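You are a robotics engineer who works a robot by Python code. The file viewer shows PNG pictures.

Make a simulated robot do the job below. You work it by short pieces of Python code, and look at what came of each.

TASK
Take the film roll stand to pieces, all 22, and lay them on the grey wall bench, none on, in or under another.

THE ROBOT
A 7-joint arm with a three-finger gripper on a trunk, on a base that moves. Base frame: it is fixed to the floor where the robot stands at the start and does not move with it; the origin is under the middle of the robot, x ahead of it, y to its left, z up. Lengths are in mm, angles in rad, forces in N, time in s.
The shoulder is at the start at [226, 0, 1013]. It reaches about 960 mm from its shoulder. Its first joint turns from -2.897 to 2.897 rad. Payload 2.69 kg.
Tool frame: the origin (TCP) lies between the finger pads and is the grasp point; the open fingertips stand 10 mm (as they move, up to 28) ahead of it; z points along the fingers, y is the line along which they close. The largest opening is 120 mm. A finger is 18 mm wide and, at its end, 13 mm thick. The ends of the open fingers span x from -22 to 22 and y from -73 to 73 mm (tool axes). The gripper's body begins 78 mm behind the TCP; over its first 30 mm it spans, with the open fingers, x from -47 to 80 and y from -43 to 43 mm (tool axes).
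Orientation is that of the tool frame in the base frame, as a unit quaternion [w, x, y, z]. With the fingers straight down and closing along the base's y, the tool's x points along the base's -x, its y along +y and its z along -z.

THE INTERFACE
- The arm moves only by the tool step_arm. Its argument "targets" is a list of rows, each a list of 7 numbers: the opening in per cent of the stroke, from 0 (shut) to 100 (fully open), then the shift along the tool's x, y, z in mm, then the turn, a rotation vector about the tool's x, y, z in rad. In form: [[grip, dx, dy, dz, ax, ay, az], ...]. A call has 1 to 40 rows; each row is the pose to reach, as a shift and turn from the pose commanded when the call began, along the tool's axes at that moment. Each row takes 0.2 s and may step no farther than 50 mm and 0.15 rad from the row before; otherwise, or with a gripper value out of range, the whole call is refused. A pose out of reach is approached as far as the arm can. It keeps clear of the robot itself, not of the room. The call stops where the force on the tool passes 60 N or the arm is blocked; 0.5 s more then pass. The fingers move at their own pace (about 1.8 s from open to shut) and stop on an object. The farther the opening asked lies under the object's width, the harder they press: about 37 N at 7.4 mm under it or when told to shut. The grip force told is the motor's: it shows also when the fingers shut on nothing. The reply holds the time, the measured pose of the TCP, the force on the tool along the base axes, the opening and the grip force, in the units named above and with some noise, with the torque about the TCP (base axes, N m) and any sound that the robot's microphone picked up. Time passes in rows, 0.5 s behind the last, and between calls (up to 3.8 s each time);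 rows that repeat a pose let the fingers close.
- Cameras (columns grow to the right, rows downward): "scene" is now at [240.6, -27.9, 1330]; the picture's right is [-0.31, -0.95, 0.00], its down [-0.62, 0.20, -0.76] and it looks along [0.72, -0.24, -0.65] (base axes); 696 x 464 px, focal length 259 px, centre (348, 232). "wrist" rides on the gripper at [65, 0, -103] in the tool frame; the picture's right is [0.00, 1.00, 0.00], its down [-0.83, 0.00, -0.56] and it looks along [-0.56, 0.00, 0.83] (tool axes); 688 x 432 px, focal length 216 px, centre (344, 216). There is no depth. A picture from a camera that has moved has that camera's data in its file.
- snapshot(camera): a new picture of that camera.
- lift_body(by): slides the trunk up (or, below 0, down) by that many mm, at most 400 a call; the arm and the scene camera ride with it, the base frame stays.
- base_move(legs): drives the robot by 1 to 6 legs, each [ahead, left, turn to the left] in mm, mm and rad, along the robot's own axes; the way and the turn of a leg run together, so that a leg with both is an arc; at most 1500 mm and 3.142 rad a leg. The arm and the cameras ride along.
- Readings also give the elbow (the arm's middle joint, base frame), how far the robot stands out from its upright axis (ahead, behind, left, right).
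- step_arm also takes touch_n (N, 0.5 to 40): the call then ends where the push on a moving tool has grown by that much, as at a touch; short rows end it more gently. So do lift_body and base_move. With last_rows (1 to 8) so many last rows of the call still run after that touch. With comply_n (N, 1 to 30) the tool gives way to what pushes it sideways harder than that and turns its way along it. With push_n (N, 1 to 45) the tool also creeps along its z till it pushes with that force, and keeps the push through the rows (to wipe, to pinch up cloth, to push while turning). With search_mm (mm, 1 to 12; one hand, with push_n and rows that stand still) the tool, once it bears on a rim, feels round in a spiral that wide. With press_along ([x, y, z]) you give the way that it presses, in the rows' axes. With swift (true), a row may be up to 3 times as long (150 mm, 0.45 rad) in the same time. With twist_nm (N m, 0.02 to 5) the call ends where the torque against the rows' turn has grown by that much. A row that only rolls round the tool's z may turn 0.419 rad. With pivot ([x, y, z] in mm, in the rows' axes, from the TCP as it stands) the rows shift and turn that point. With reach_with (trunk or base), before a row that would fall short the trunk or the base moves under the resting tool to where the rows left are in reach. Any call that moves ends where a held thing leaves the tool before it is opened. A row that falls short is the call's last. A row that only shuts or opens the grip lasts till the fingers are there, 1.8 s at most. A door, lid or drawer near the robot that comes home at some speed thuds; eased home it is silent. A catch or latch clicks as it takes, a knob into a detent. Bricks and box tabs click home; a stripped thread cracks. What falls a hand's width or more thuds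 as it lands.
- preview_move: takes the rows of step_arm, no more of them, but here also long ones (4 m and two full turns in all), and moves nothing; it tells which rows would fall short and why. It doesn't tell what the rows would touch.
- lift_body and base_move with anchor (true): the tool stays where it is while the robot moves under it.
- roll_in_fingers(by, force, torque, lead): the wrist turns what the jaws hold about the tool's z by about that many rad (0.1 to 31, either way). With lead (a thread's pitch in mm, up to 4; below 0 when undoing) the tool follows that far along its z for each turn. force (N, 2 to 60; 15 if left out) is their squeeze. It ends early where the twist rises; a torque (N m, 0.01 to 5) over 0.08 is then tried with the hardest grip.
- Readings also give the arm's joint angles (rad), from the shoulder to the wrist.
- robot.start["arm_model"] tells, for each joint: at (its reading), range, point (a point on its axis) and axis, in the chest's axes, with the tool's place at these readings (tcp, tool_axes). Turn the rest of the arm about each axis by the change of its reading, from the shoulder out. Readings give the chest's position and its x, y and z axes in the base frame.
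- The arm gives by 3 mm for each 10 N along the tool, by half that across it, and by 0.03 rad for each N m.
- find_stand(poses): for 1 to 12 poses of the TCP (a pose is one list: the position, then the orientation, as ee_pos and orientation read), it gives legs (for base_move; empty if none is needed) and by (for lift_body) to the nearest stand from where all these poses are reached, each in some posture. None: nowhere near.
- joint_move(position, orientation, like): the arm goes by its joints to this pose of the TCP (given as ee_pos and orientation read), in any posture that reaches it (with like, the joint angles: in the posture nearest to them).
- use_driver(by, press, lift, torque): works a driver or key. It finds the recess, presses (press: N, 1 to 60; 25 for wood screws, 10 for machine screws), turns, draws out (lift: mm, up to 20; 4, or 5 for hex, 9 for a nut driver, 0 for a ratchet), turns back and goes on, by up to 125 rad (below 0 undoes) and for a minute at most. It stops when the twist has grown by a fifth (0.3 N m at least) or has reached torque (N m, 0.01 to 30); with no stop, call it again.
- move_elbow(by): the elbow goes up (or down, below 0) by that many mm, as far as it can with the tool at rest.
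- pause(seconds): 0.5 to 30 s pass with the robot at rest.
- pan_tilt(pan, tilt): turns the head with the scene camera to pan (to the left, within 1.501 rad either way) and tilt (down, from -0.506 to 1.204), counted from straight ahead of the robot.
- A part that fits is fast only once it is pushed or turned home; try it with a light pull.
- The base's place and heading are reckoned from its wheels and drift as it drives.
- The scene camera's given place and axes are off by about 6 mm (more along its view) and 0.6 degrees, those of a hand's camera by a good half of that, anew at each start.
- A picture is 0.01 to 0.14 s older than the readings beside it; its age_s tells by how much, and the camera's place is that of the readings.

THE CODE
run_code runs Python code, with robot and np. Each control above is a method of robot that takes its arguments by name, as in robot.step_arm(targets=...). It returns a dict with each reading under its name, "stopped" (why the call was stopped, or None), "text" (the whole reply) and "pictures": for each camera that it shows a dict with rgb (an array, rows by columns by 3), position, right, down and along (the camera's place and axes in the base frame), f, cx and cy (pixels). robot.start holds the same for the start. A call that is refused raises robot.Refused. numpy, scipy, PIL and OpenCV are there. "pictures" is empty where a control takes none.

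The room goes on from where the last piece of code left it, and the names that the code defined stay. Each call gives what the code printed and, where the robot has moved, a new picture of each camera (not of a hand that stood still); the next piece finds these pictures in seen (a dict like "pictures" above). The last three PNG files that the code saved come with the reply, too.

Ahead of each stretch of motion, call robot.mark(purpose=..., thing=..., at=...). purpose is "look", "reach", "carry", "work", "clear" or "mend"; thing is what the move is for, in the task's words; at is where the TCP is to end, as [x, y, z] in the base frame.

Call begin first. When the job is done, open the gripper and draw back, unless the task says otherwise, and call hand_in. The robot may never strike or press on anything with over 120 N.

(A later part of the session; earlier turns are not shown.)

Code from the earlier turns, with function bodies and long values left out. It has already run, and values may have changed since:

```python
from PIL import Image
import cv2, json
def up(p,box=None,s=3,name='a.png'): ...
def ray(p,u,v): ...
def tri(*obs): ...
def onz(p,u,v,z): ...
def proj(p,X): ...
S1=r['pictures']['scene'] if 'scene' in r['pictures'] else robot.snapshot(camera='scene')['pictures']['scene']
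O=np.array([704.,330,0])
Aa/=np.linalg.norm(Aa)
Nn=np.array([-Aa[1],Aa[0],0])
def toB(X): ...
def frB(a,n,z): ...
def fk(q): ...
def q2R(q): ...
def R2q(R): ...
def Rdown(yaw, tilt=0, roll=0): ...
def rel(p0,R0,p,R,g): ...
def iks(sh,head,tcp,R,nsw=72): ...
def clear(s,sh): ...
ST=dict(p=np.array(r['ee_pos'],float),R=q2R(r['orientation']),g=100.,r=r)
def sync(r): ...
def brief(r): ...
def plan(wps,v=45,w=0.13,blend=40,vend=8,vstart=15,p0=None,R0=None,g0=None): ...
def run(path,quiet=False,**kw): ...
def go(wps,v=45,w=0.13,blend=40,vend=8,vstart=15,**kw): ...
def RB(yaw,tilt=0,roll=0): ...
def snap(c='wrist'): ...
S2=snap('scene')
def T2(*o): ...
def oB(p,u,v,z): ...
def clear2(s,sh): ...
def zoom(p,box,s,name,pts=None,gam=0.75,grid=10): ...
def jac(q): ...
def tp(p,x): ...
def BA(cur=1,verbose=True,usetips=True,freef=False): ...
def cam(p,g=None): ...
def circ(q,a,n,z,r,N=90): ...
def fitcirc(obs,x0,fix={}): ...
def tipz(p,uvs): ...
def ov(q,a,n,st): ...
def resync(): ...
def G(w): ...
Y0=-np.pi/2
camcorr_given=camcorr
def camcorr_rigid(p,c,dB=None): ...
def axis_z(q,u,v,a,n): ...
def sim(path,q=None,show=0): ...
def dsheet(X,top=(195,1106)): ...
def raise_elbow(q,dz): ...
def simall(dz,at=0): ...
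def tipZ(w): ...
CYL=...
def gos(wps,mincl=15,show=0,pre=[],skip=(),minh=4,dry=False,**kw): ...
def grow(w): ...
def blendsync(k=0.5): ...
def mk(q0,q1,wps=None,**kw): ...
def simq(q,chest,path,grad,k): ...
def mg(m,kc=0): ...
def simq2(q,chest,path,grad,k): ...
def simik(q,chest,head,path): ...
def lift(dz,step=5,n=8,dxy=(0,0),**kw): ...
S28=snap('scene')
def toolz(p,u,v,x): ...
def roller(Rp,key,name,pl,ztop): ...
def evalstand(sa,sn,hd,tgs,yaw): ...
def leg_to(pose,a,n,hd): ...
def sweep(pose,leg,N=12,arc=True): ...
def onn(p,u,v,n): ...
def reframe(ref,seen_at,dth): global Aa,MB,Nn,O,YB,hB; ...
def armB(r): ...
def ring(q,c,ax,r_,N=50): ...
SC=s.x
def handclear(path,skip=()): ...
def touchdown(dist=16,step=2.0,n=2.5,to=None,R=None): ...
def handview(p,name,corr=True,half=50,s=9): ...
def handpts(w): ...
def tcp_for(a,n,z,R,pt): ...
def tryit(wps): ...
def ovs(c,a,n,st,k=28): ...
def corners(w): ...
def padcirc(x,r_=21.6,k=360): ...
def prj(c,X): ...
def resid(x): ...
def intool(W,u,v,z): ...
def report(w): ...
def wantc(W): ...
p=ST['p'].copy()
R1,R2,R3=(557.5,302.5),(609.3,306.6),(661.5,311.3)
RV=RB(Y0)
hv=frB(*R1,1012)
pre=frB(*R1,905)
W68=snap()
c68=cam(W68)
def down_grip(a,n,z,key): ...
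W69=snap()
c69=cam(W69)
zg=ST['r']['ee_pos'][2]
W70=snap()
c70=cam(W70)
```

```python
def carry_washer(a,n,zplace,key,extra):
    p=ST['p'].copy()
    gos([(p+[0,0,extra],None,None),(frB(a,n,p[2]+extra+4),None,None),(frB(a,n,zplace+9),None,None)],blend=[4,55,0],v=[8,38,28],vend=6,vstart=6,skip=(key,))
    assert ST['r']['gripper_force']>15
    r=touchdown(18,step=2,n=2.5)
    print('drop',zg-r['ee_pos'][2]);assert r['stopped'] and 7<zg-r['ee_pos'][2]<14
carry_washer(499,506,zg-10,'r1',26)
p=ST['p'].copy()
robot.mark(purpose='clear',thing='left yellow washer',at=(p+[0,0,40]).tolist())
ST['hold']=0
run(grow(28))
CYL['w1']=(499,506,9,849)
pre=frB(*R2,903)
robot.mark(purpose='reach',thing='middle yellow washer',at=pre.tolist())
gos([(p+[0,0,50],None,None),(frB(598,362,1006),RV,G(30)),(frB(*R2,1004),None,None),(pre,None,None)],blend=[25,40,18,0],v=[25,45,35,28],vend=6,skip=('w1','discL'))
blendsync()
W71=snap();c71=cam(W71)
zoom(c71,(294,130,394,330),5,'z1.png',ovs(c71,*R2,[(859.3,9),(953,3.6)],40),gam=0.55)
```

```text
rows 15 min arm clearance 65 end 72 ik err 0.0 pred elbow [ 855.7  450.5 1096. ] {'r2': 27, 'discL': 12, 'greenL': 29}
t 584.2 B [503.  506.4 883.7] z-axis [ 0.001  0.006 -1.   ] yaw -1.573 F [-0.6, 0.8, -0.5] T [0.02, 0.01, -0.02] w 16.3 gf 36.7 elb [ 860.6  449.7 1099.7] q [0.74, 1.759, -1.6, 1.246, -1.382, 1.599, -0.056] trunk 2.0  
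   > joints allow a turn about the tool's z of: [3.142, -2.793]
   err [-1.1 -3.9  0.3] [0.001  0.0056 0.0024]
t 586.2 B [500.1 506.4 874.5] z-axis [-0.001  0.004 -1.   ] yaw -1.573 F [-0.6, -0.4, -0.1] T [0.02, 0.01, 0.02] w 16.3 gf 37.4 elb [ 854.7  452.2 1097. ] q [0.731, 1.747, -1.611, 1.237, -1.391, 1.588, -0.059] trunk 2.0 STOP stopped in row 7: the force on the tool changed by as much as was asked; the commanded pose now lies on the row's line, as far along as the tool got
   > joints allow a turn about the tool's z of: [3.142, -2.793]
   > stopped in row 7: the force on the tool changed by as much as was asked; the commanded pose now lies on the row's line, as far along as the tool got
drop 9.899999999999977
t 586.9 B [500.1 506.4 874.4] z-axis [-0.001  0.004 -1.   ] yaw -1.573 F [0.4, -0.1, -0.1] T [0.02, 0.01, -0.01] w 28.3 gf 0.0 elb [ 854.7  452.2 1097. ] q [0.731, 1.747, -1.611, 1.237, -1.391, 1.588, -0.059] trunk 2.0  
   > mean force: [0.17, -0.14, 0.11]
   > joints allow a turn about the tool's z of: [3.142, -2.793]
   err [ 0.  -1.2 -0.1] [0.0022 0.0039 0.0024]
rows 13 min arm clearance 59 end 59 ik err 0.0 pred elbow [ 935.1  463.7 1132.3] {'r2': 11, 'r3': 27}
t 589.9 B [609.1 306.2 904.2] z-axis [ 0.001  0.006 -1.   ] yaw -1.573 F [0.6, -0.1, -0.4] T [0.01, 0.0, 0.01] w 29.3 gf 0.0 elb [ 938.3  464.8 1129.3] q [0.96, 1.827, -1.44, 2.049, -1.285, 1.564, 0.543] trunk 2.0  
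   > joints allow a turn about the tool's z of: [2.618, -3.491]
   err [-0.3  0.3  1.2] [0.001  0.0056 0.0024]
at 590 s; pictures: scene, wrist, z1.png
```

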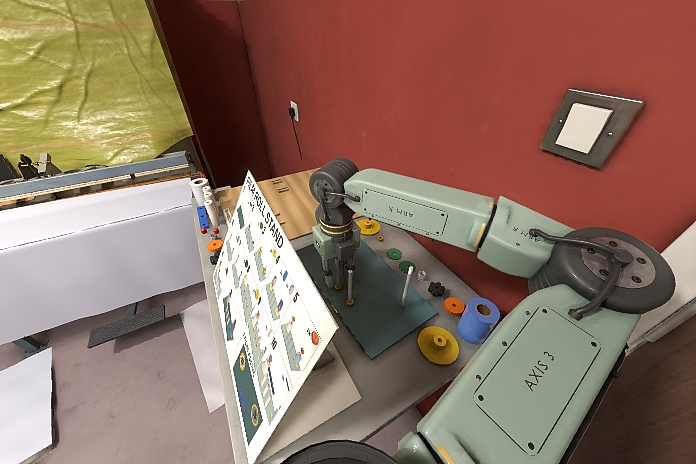

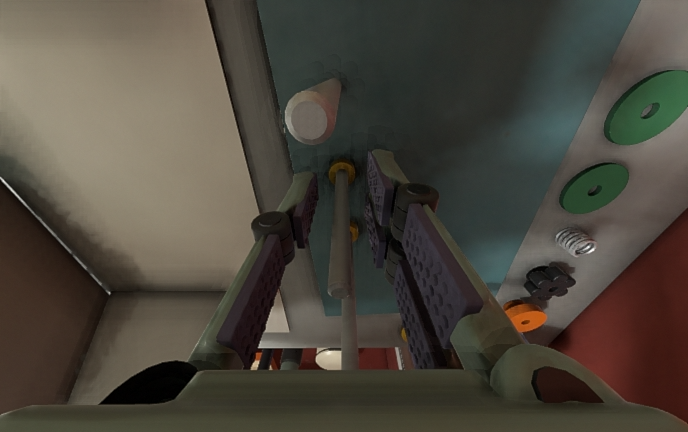

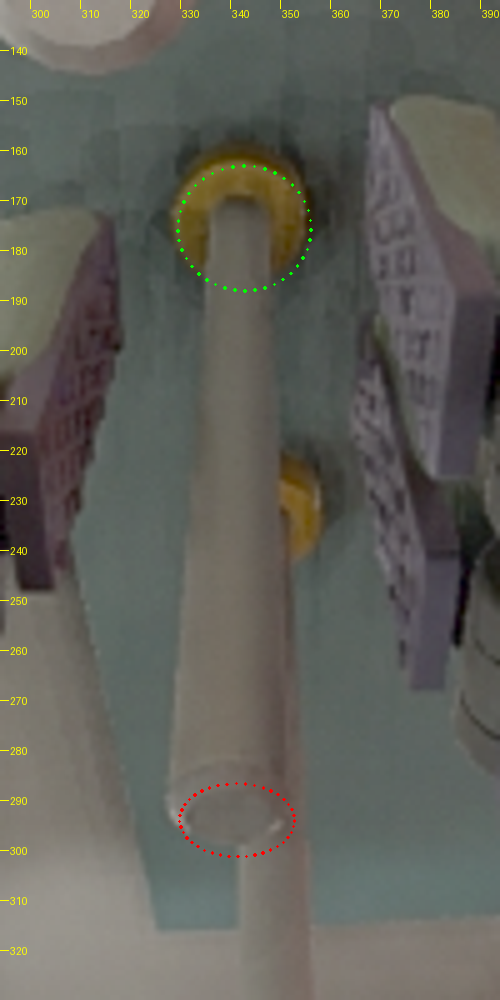

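```python
def down_grip(a,n,z,key):
    gp=frB(a,n,z)
    r=gos([(gp,RV,G(26))],v=7,vend=3,vstart=6,skip=(key,),touch_n=2.0)
    if r['stopped']: ST['p']=frB(a,n,r['ee_pos'][2]+0.4);ST['R']=RV
    print('tips at',r['ee_pos'][2]-27.8)
    r=run(grow(8));ST['hold']=18
    return r
robot.mark(purpose='reach',thing='middle yellow washer',at=frB(608.8,306.3,882).tolist())
r=down_grip(608.8,306.3,882,'r2')
assert r['gripper_force']>15 and 15<r['gripper_width']<19
zg=r['ee_pos'][2]
robot.mark(purpose='carry',thing='middle yellow washer',at=frB(528.5,512,zg-10).tolist())
r=lift(105,step=5,n=7)
assert not r['stopped'] and r['gripper_force']>15
carry_washer(528.5,512,zg-10,'r2',18)
p=ST['p'].copy()
robot.mark(purpose='clear',thing='middle yellow washer',at=(p+[0,0,40]).tolist())
ST['hold']=0
run(grow(28))
CYL['w2']=(529,512,9,849)
pre=frB(*R3,904)
robot.mark(purpose='reach',thing='right yellow washer',at=pre.tolist())
gos([(p+[0,0,50],None,None),(frB(640,366,1014),RV,G(30)),(frB(*R3,1012),None,None),(pre,None,None)],blend=[25,40,18,0],v=[25,45,35,28],vend=6,skip=('w1','w2','greenL'))
blendsync()
W72=snap();c72=cam(W72)
zoom(c72,(294,130,394,330),5,'z1.png',ovs(c72,*R3,[(859.3,9),(960.3,3.6)],40),gam=0.55)
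```

```text
rows 4 min arm clearance 57 end 57 ik err 0.0 pred elbow [ 933.5  465.6 1122.7] {'r1': 20, 'r3': 10}
t 591.2 B [609.8 306.2 879.9] z-axis [-0.004 -0.001 -1.   ] yaw -1.573 F [0.1, 0.2, 0.9] T [-0.01, 0.01, -0.01] w 26.4 gf 0.0 elb [ 934.2  467.5 1122.2] q [0.956, 1.803, -1.484, 2.061, -1.323, 1.536, 0.548] trunk 2.0  
   > joints allow a turn about the tool's z of: [2.443, -3.491]
   err [-0.5 -0.9 -2.1] [ 0.0039 -0.0022  0.0024]
tips at 852.1
t 591.9 B [609.8 305.8 879.8] z-axis [-0.004 -0.001 -1.   ] yaw -1.57 F [-0.5, 0.2, -0.2] T [0.0, 0.05, 0.04] w 16.3 gf 30.1 elb [ 934.2  467.5 1122.2] q [0.956, 1.801, -1.484, 2.063, -1.323, 1.536, 0.548] trunk 2.0  
   > mean force: [-0.66, 0.09, -0.37]
   > joints allow a turn about the tool's z of: [2.443, -3.491]
   err [-0.8 -0.8 -2.2] [ 0.0039 -0.0022 -0.0004]
t 596.6 B [608.8 307.9 986. ] z-axis [-0.003  0.001 -1.   ] yaw -1.573 F [0.2, -0.7, -0.1] T [-0.02, -0.02, -0.02] w 16.3 gf 30.2 elb [ 936.8  451.6 1164. ] q [0.953, 1.916, -1.293, 1.948, -1.141, 1.686, 0.504] trunk 2.0  
   > joints allow a turn about the tool's z of: [2.618, -3.491]
   err [ 1.5 -0.6 -1. ] [ 0.0028 -0.0005  0.0024]
rows 14 min arm clearance 63 end 63 ik err 0.0 pred elbow [ 885.9  460.  1093.7] {'r1': 28, 'r3': 27, 'greenL': 6, 'w1': 8}
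t 599.7 B [528.2 512.8 876.5] z-axis [-0.003 -0.002 -1.   ] yaw -1.57 F [-0.4, 0.3, -0.6] T [-0.02, 0.0, -0.01] w 16.3 gf 30.0 elb [ 884.9  461.4 1088.8] q [0.813, 1.723, -1.557, 1.325, -1.426, 1.625, -0.049] trunk 2.0  
   > joints allow a turn about the tool's z of: [3.142, -2.967]
   err [ 0.9  0.  -2.3] [ 0.0023 -0.0033 -0.0004]
t 601.1 B [529.9 513.2 871.5] z-axis [-0.003 -0.002 -1.   ] yaw -1.57 F [-0.4, -0.4, -0.3] T [0.0, -0.01, -0.05] w 16.3 gf 29.9 elb [ 889.9  462.5 1087.8] q [0.82, 1.716, -1.56, 1.337, -1.431, 1.618, -0.045] trunk 2.0 STOP stopped in row 5: the force on the tool changed by as much as was asked; the commanded pose now lies on the row's line, as far along as the tool got
   > joints allow a turn about the tool's z of: [3.142, -2.967]
   > stopped in row 5: the force on the tool changed by as much as was asked; the commanded pose now lies on the row's line, as far along as the tool got
drop 8.299999999999955
t 602.1 B [530.2 512.6 871.8] z-axis [-0.003 -0.002 -1.   ] yaw -1.57 F [-0.1, -0.4, -0.8] T [0.0, 0.01, 0.0] w 28.5 gf 0.1 elb [ 886.6  463.9 1086.8] q [0.819, 1.716, -1.56, 1.332, -1.431, 1.618, -0.047] trunk 2.0  
   > mean force: [0.17, -0.1, 0.21]
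   > joints allow a turn about the tool's z of: [3.142, -2.967]
   err [-0.1 -1.8  0.3] [ 0.0023 -0.0033 -0.0004]
rows 14 min arm clearance 56 end 56 ik err 0.0 pred elbow [ 987.8  467.  1127.7] {'r3': 10}
t 605.3 B [662.3 310.2 907.6] z-axis [-0.003 -0.002 -1.   ] yaw -1.57 F [0.0, 0.4, 0.2] T [0.03, 0.01, 0.03] w 29.1 gf 0.0 elb [ 989.1  464.5 1137.7] q [1.108, 1.845, -1.391, 2.183, -1.241, 1.559, 0.532] trunk 2.0  
   > joints allow a turn about the tool's z of: [2.618, -3.491]
   err [-1.3 -0.3  3.6] [ 0.0023 -0.0033 -0.0004]
at 605 s; pictures: scene, wrist, z1.png
```

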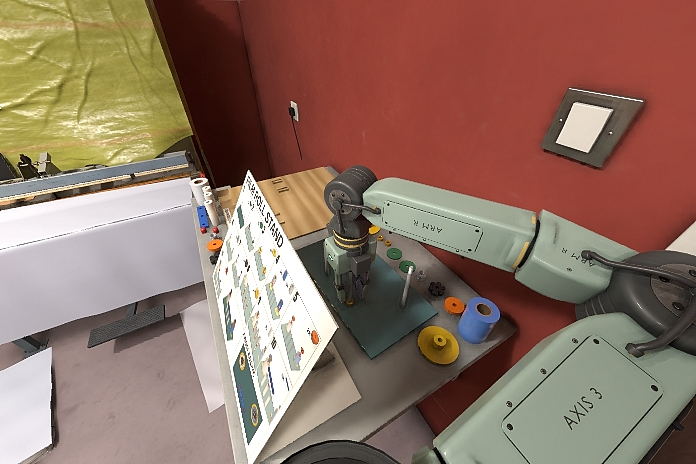

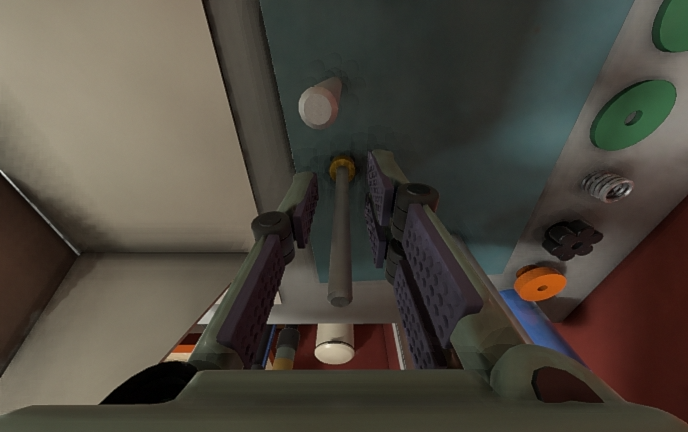

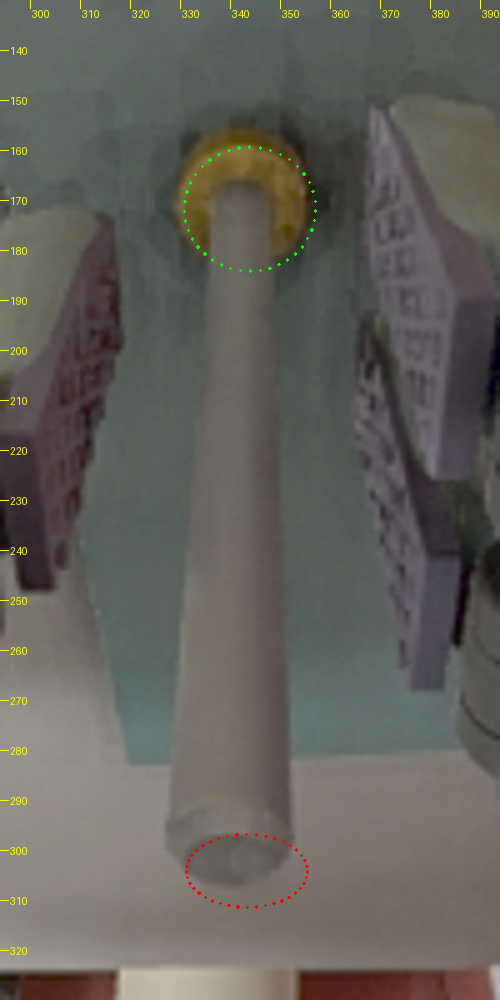

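```python
for pl in [(815,343),(812,345),(820,335)]:
    for yaw in (Y0,):
        print(pl);tryit([(frB(661,310.5,883),RV,None),(frB(661,310.5,1010),None,None),(frB(*pl,1010),RB(yaw),None),(frB(*pl,873),None,None)])
pv=robot.preview_move(targets=[rel(ST['p'],ST['R'],frB(661,310.5,1010),RV,10),rel(ST['p'],ST['R'],frB(815,343,1010),RV,10),rel(ST['p'],ST['R'],frB(815,343,873),RV,10)])
print(pv['text'])
S72=snap('scene');zoom(S72,(350,210,450,310),9,'z1.png',grid=10)
```

```text
(815, 343)
  cl 56 err 0.0 q [ 1.62  1.65 -1.33  2.5  -1.33  1.65  0.34] E [1163.9  430.7 1070.6]
(812, 345)
  cl 56 err 0.0 q [ 1.61  1.65 -1.33  2.49 -1.33  1.65  0.34] E [1161.1  432.2 1071.5]
(820, 335)
  cl 56 err 0.0 q [ 1.63  1.64 -1.32  2.53 -1.32  1.65  0.36] E [1167.1  429.  1069.4]
every row is in reach
at 605 s; pictures: scene, wrist, z1.png
```

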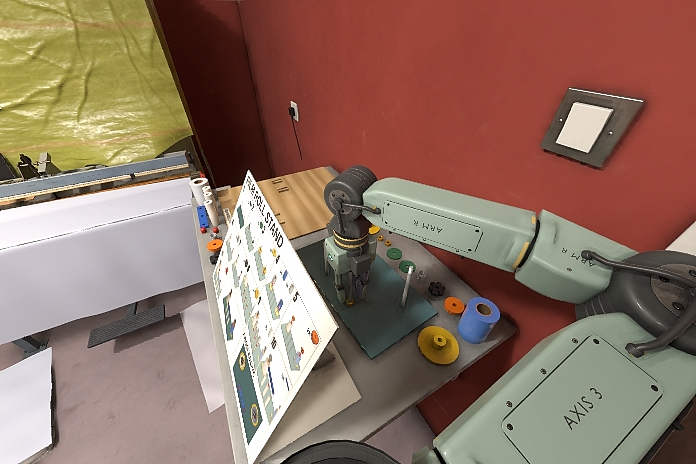

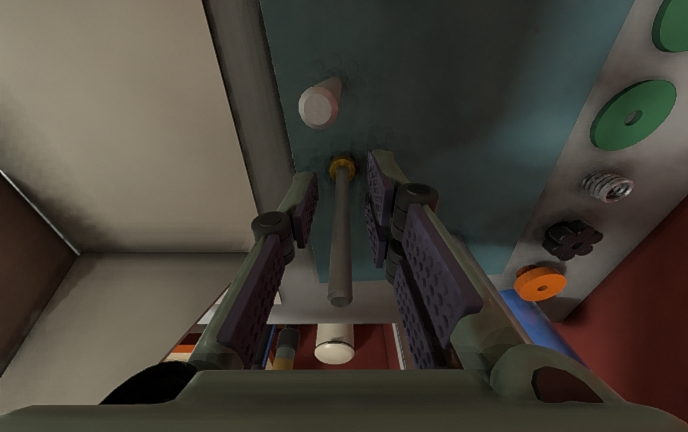

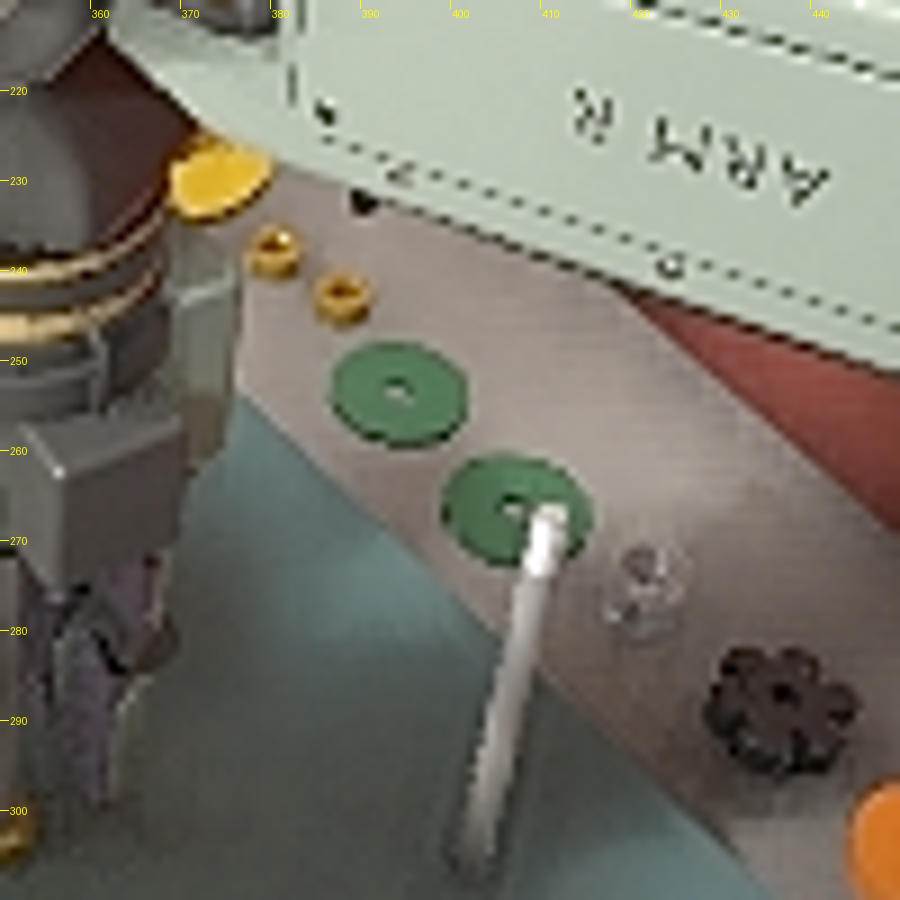

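```python
gp=frB(660.9,310.5,883)
robot.mark(purpose='reach',thing='right yellow washer',at=gp.tolist())
r=gos([(gp,RV,G(26))],v=7,vend=3,vstart=6,skip=('r3',),touch_n=2.0)
if r['stopped']: ST['p']=frB(660.9,310.5,r['ee_pos'][2]+0.4);ST['R']=RV
elif r['ee_pos'][2]>884.7: r=touchdown(2,step=1,n=2.0)
print('tips at',r['ee_pos'][2]-27.8)
r=run(grow(8));ST['hold']=18
assert r['gripper_force']>15 and 15<r['gripper_width']<19
zg=r['ee_pos'][2];W73=snap();c73=cam(W73)
robot.mark(purpose='carry',thing='right yellow washer',at=frB(815,344,zg-10).tolist())
r=lift(100,step=5,n=7)
W74=snap();c74=cam(W74)
zoom(c73,(314,155,374,215),10,'z1.png',gam=0.5,grid=5);zoom(c74,(314,155,374,215),10,'z2.png',gam=0.5,grid=5)
```

```text
rows 4 min arm clearance 56 end 56 ik err 0.0 pred elbow [ 986.8  467.  1127.8] {'r1': 28, 'r2': 23}
t 606.7 B [661.9 312.5 883.7] z-axis [-0.003 -0.002 -1.   ] yaw -1.57 F [-0.6, 0.1, 0.0] T [0.02, -0.04, 0.0] w 26.4 gf 0.0 elb [ 985.4  468.9 1125.6] q [1.105, 1.81, -1.442, 2.201, -1.299, 1.534, 0.541] trunk 2.0  
   > joints allow a turn about the tool's z of: [2.443, -3.491]
   err [ 1.5 -1.7  0.7] [ 0.0023 -0.0033 -0.0004]
tips at 855.9000000000001
t 607.6 B [662.1 310.1 883.3] z-axis [-0.009 -0.001 -1.   ] yaw -1.57 F [-2.9, 0.2, 0.6] T [-0.03, 0.11, 0.02] w 16.3 gf 24.7 elb [ 988.8  468.3 1122.6] q [1.105, 1.808, -1.442, 2.201, -1.297, 1.532, 0.541] trunk 2.0  
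   > mean force: [-2.13, 0.28, 0.15]
   > joints allow a turn about the tool's z of: [2.443, -3.491]
   err [-0.8 -1.   0.3] [ 0.0078 -0.0043 -0.0004]
t 611.9 B [661.3 310.1 968.3] z-axis [-0.005 -0.003 -1.   ] yaw -1.57 F [-4.2, -0.9, 0.0] T [-0.06, 0.1, 0.04] w 16.3 gf 24.7 elb [ 988.3  457.3 1160.2] q [1.108, 1.904, -1.269, 2.11, -1.124, 1.648, 0.506] trunk 2.0 STOP stopped in row 19: the force on the tool changed by as much as was asked; the commanded pose now lies on the row's line, as far along as the tool got
   > joints allow a turn about the tool's z of: [2.618, -3.491]
   > stopped in row 19: the force on the tool changed by as much as was asked; the commanded pose now lies on the row's line, as far along as the tool got
at 612 s; pictures: scene, wrist, z1.png, z2.png
```

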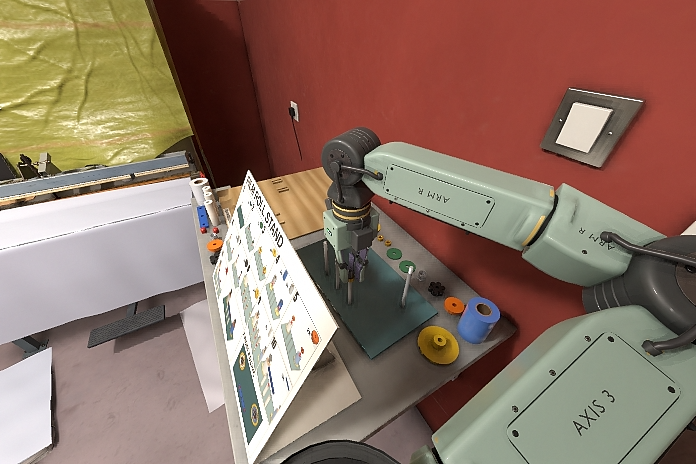

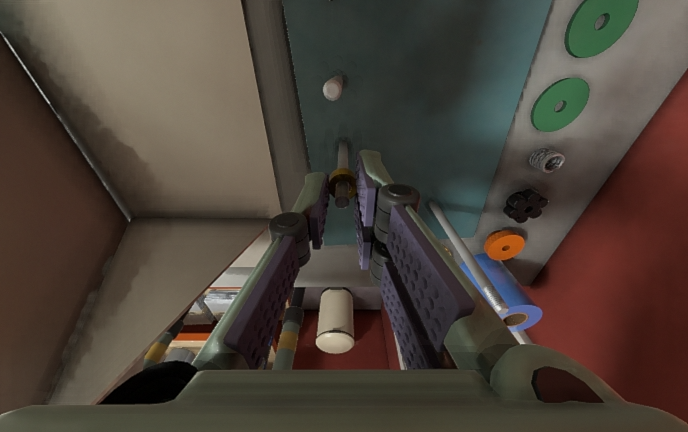

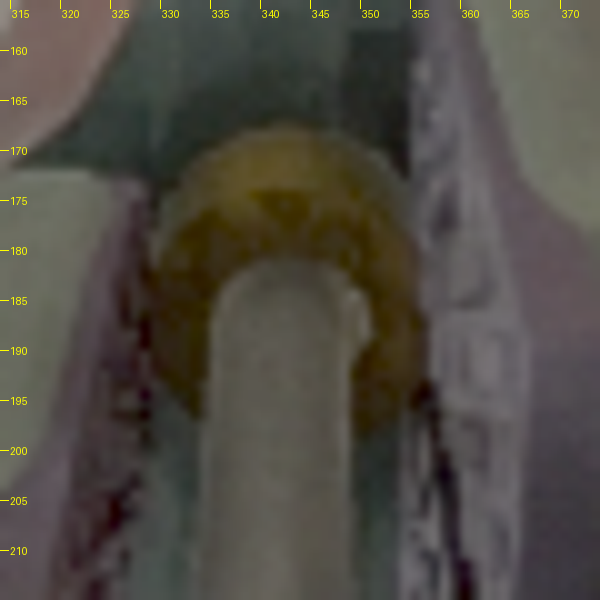

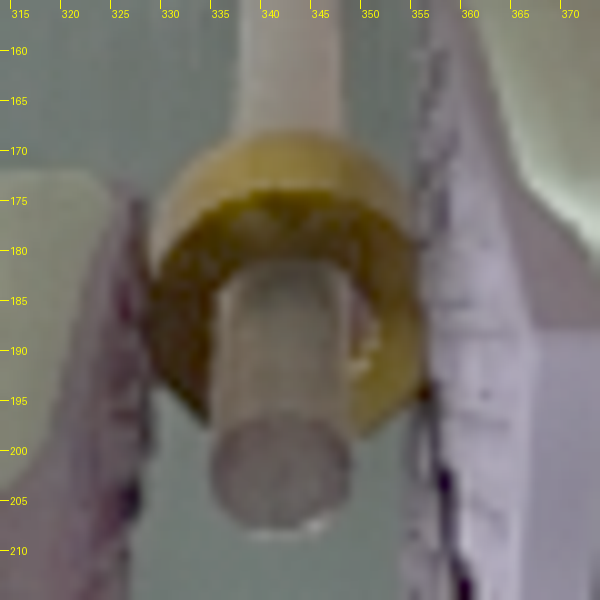

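```python
r=lift(32,step=4,n=8,dxy=(0.6,-1.3))
assert not r['stopped'] and r['gripper_force']>15
carry_washer(815,344,zg-10,'r3',8)
W75=snap()
```

```text
t 614.0 B [ 659.9  310.  1000.6] z-axis [-0.004 -0.001 -1.   ] yaw -1.57 F [0.3, 1.1, 1.0] T [0.03, -0.02, 0.03] w 16.3 gf 24.4 elb [ 985.8  449.1 1174.5] q [1.107, 1.941, -1.21, 2.063, -1.068, 1.691, 0.492] trunk 2.0  
   > joints allow a turn about the tool's z of: [1.047, -3.491]
   err [1.3 1.2 0.3] [ 0.0039 -0.0022 -0.0004]
rows 11 min arm clearance 70 end 92 ik err 0.0 pred elbow [1163.6  430.3 1074.5] {'discR': 18}
t 616.6 B [815.4 347.3 881.8] z-axis [-0.004 -0.001 -1.   ] yaw -1.573 F [-0.1, 0.3, -0.6] T [0.01, 0.04, 0.01] w 16.3 gf 24.5 elb [1163.9  429.  1091.1] q [1.623, 1.702, -1.314, 2.484, -1.285, 1.623, 0.321] trunk 2.0  
   > joints allow a turn about the tool's z of: [1.745, -3.316]
   err [ 2.9 -1.6 -0.5] [ 0.0039 -0.0022  0.0024]
t 618.4 B [815.5 345.5 873.1] z-axis [-0.004 -0.001 -1.   ] yaw -1.57 F [-0.8, -0.1, 0.7] T [-0.01, -0.01, 0.01] w 16.3 gf 24.2 elb [1164.7  428.6 1088. ] q [1.623, 1.695, -1.339, 2.494, -1.307, 1.613, 0.326] trunk 3.0 STOP stopped in row 6: the force on the tool changed by as much as was asked; the commanded pose now lies on the row's line, as far along as the tool got
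   > joints allow a turn about the tool's z of: [1.92, -3.316]
   > stopped in row 6: the force on the tool changed by as much as was asked; the commanded pose now lies on the row's line, as far along as the tool got
drop 10.199999999999932
at 618 s; pictures: scene, wrist
```

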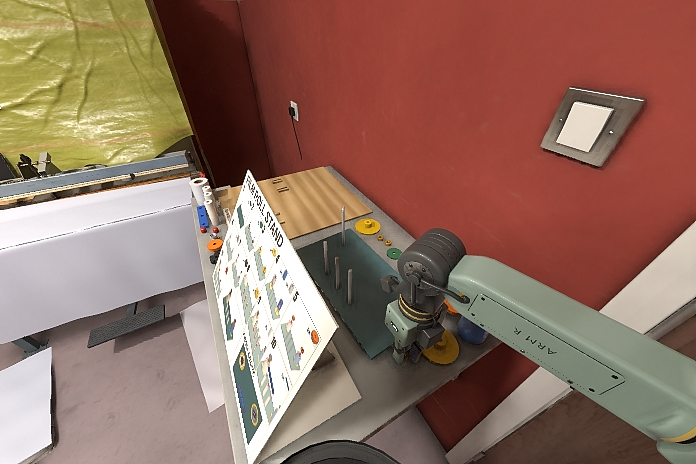

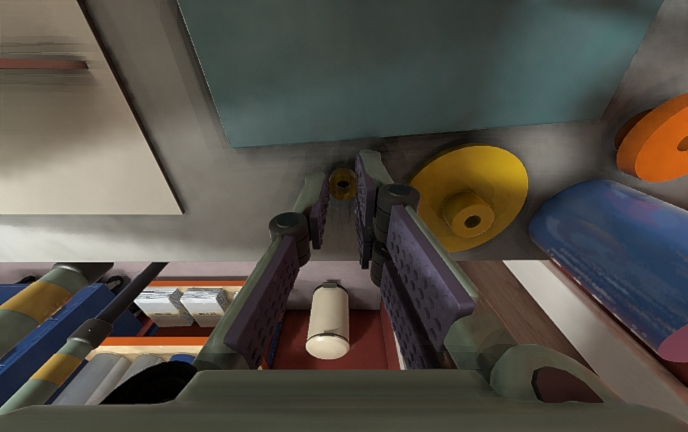

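```python
p=ST['p'].copy();end=frB(850,400,1090)
robot.mark(purpose='clear',thing='right yellow washer',at=end.tolist())
ST['hold']=0
run(grow(27))
gos([(p+[0,0,70],None,G(32)),(end,None,100)],blend=[30,0],v=[25,40],vend=8,skip=('discR',))
SE=snap('scene');WE=snap()
zoom(SE,(290,190,520,380),4.5,'z1.png',grid=0)
zoom(SE,(180,165,250,285),9,'z2.png',grid=0)
zoom(WE,(150,0,560,300),2.6,'z3.png',grid=0)
```

```text
t 619.0 B [815.5 345.5 873.1] z-axis [-0.004 -0.001 -1.   ] yaw -1.57 F [-0.2, 0.3, 0.2] T [0.0, -0.03, 0.0] w 26.2 gf 0.1 elb [1164.7  428.6 1088. ] q [1.623, 1.695, -1.339, 2.494, -1.307, 1.613, 0.326] trunk 3.0  
   > mean force: [-0.25, -0.02, -0.04]
   > joints allow a turn about the tool's z of: [1.92, -3.316]
   err [ 1.3 -1.   0. ] [ 0.0039 -0.0022 -0.0004]
rows 9 min arm clearance 95 end 95 ik err 0.0 pred elbow [1185.9  375.5 1193.5] {}
t 621.2 B [ 849.9  402.2 1091.7] z-axis [-0.002 -0.001 -1.   ] yaw -1.568 F [-0.8, -0.1, -0.3] T [0.01, -0.02, 0.0] w 120.2 gf 0.0 elb [1182.2  386.5 1179.6] q [1.707, 1.929, -0.901, 2.059, -0.901, 1.93, 0.037] trunk 3.0  
   > joints allow a turn about the tool's z of: [0.0, -2.967]
   err [ 2.1 -0.7  1.7] [ 0.0011 -0.0017 -0.0031]
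at 621 s; pictures: scene, wrist, z1.png, z2.png, z3.png
```

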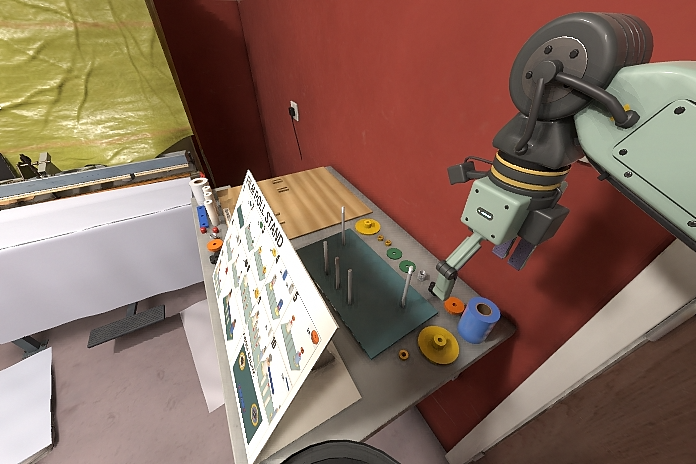

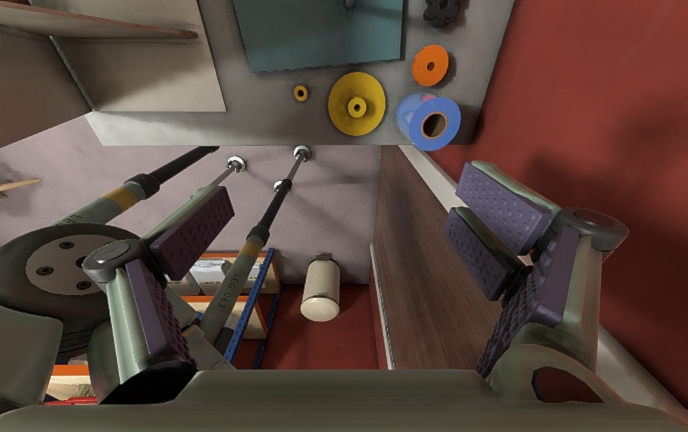

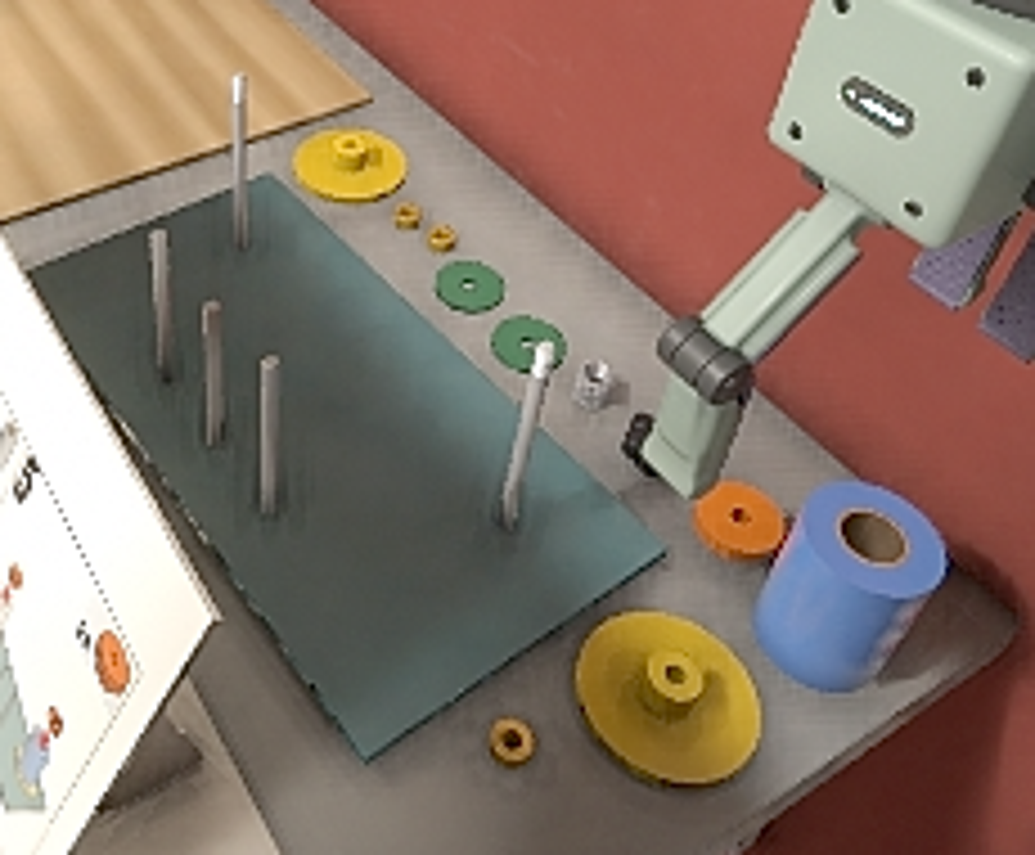

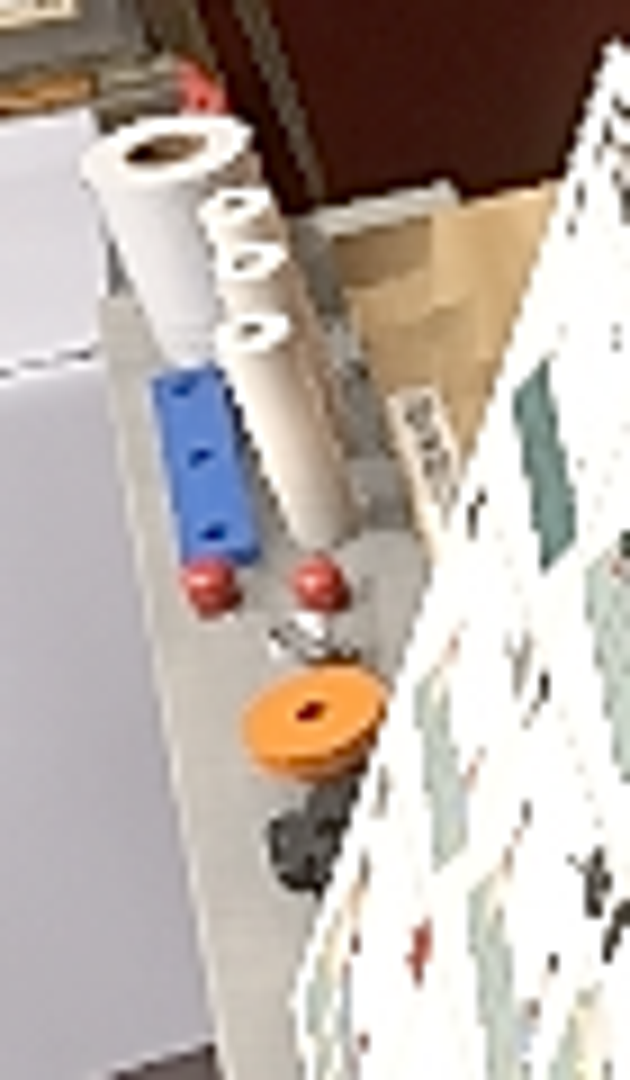

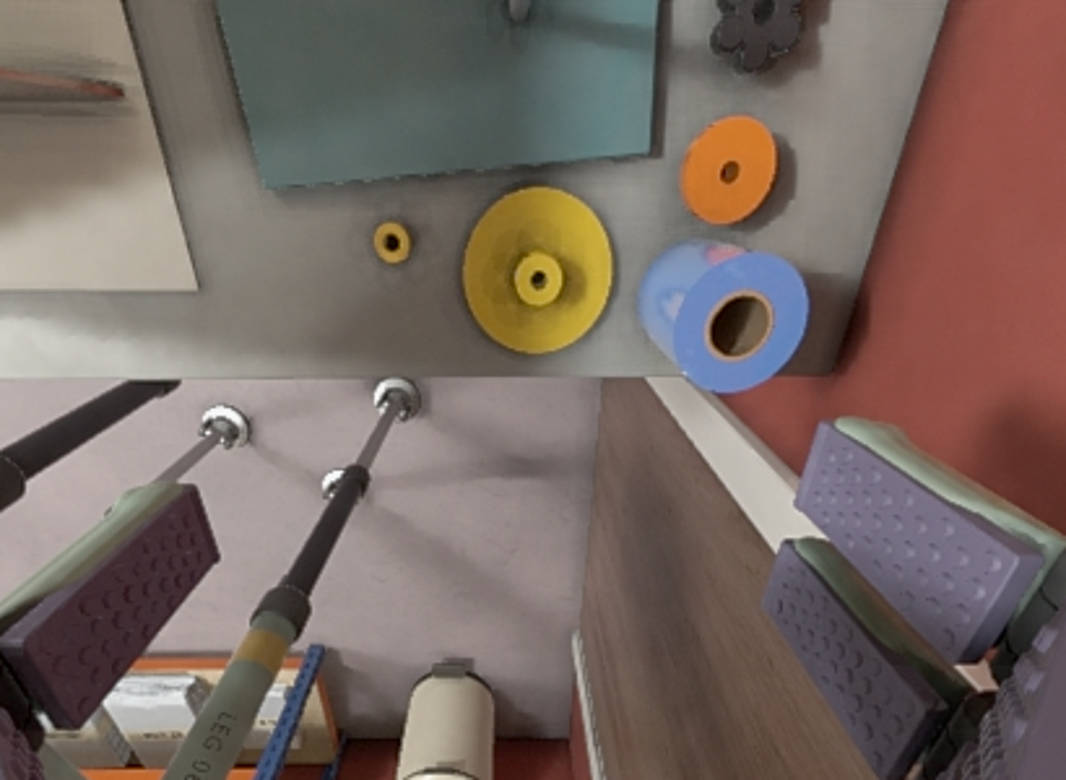

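```python
def rectify(p,name,corr=True,s=2.6):
    c=camcorr_given(p,SC) if corr else p
    # sheet plane: bottom edge n~20,z~845 to top edge n 195,z 1106
    Hh=int(320*s);Ww=int(440*s);aa=410+np.arange(Ww)/s;t=1.02-np.arange(Hh)/s/310
    A_,T_=np.meshgrid(aa,t);N_=25+170*T_;Z_=845+261*T_
    X=O+A_[...,None]*Aa+N_[...,None]*Nn;X[...,2]=Z_
    uv=prj(c,X.reshape(-1,3)).reshape(Hh,Ww,2).astype(np.float32)
    Image.fromarray(cv2.remap(np.asarray(p['rgb']),uv[...,0],uv[...,1],cv2.INTER_CUBIC)).save(name)
rectify(S2,'z1.png');rectify(S28,'z2.png')
Image.fromarray(np.asarray(S1['rgb'])).save('z3.png')
```

```text
at 621 s; pictures: z1.png, z2.png, z3.png
```

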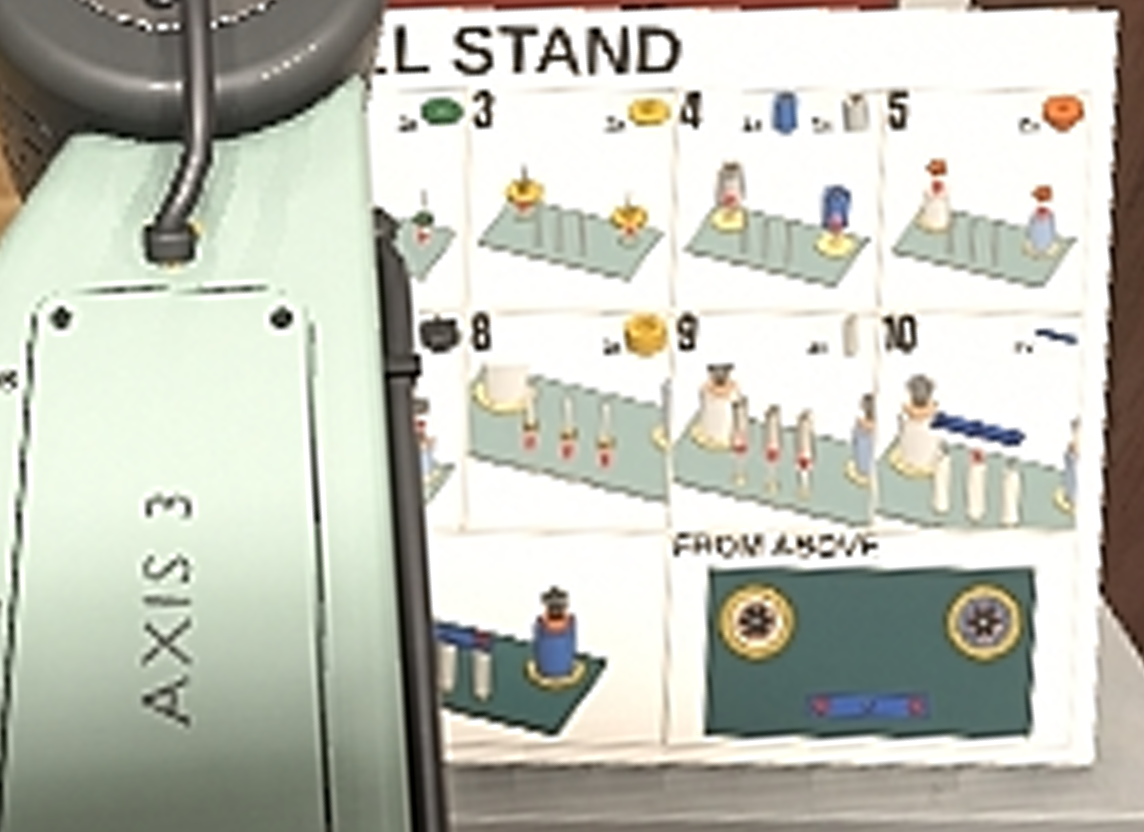

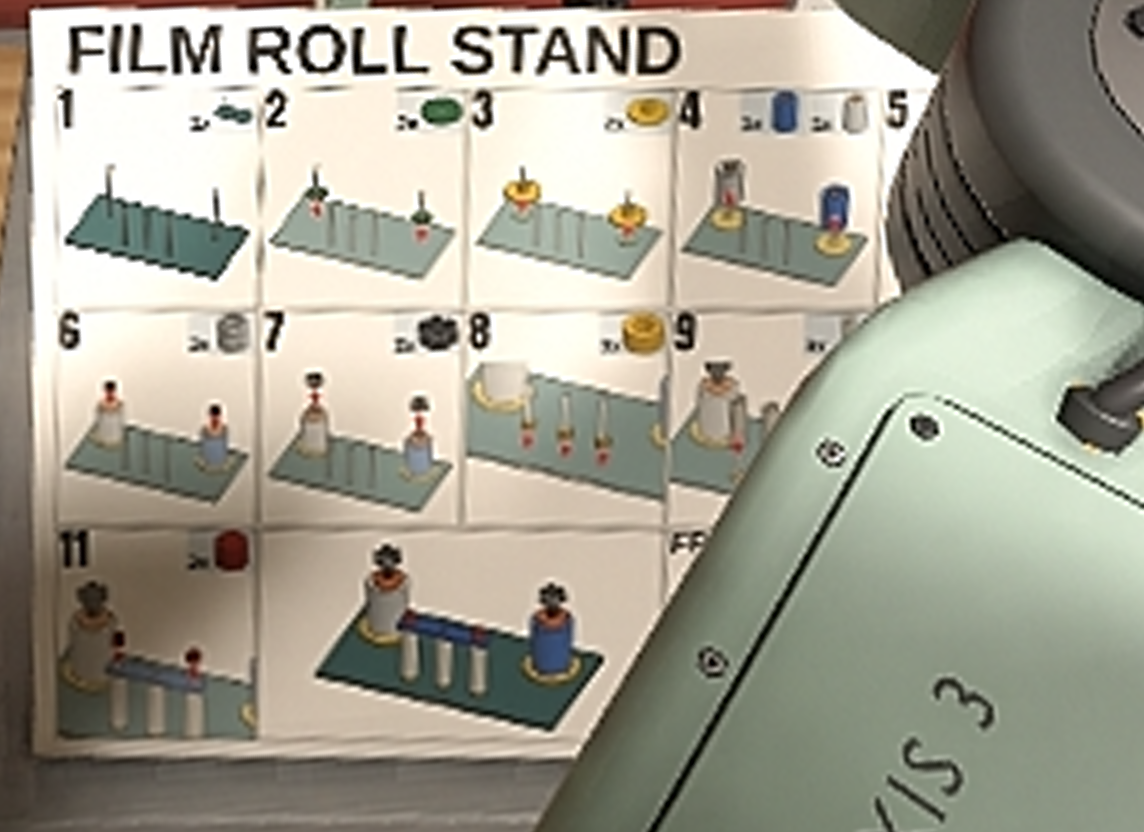

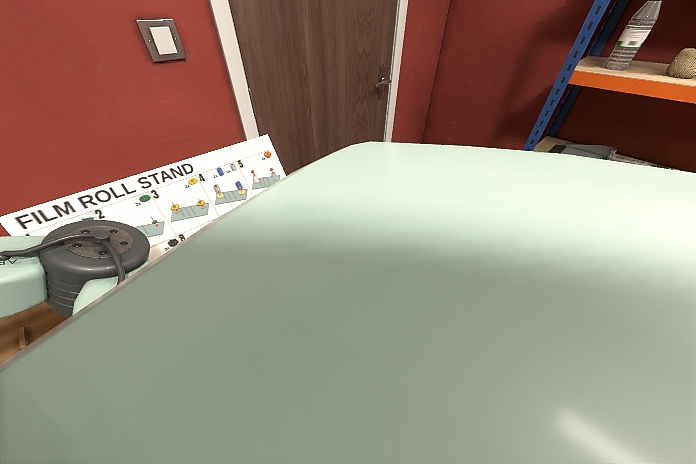

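Request:
hand_in()

```text
Handed in.
```

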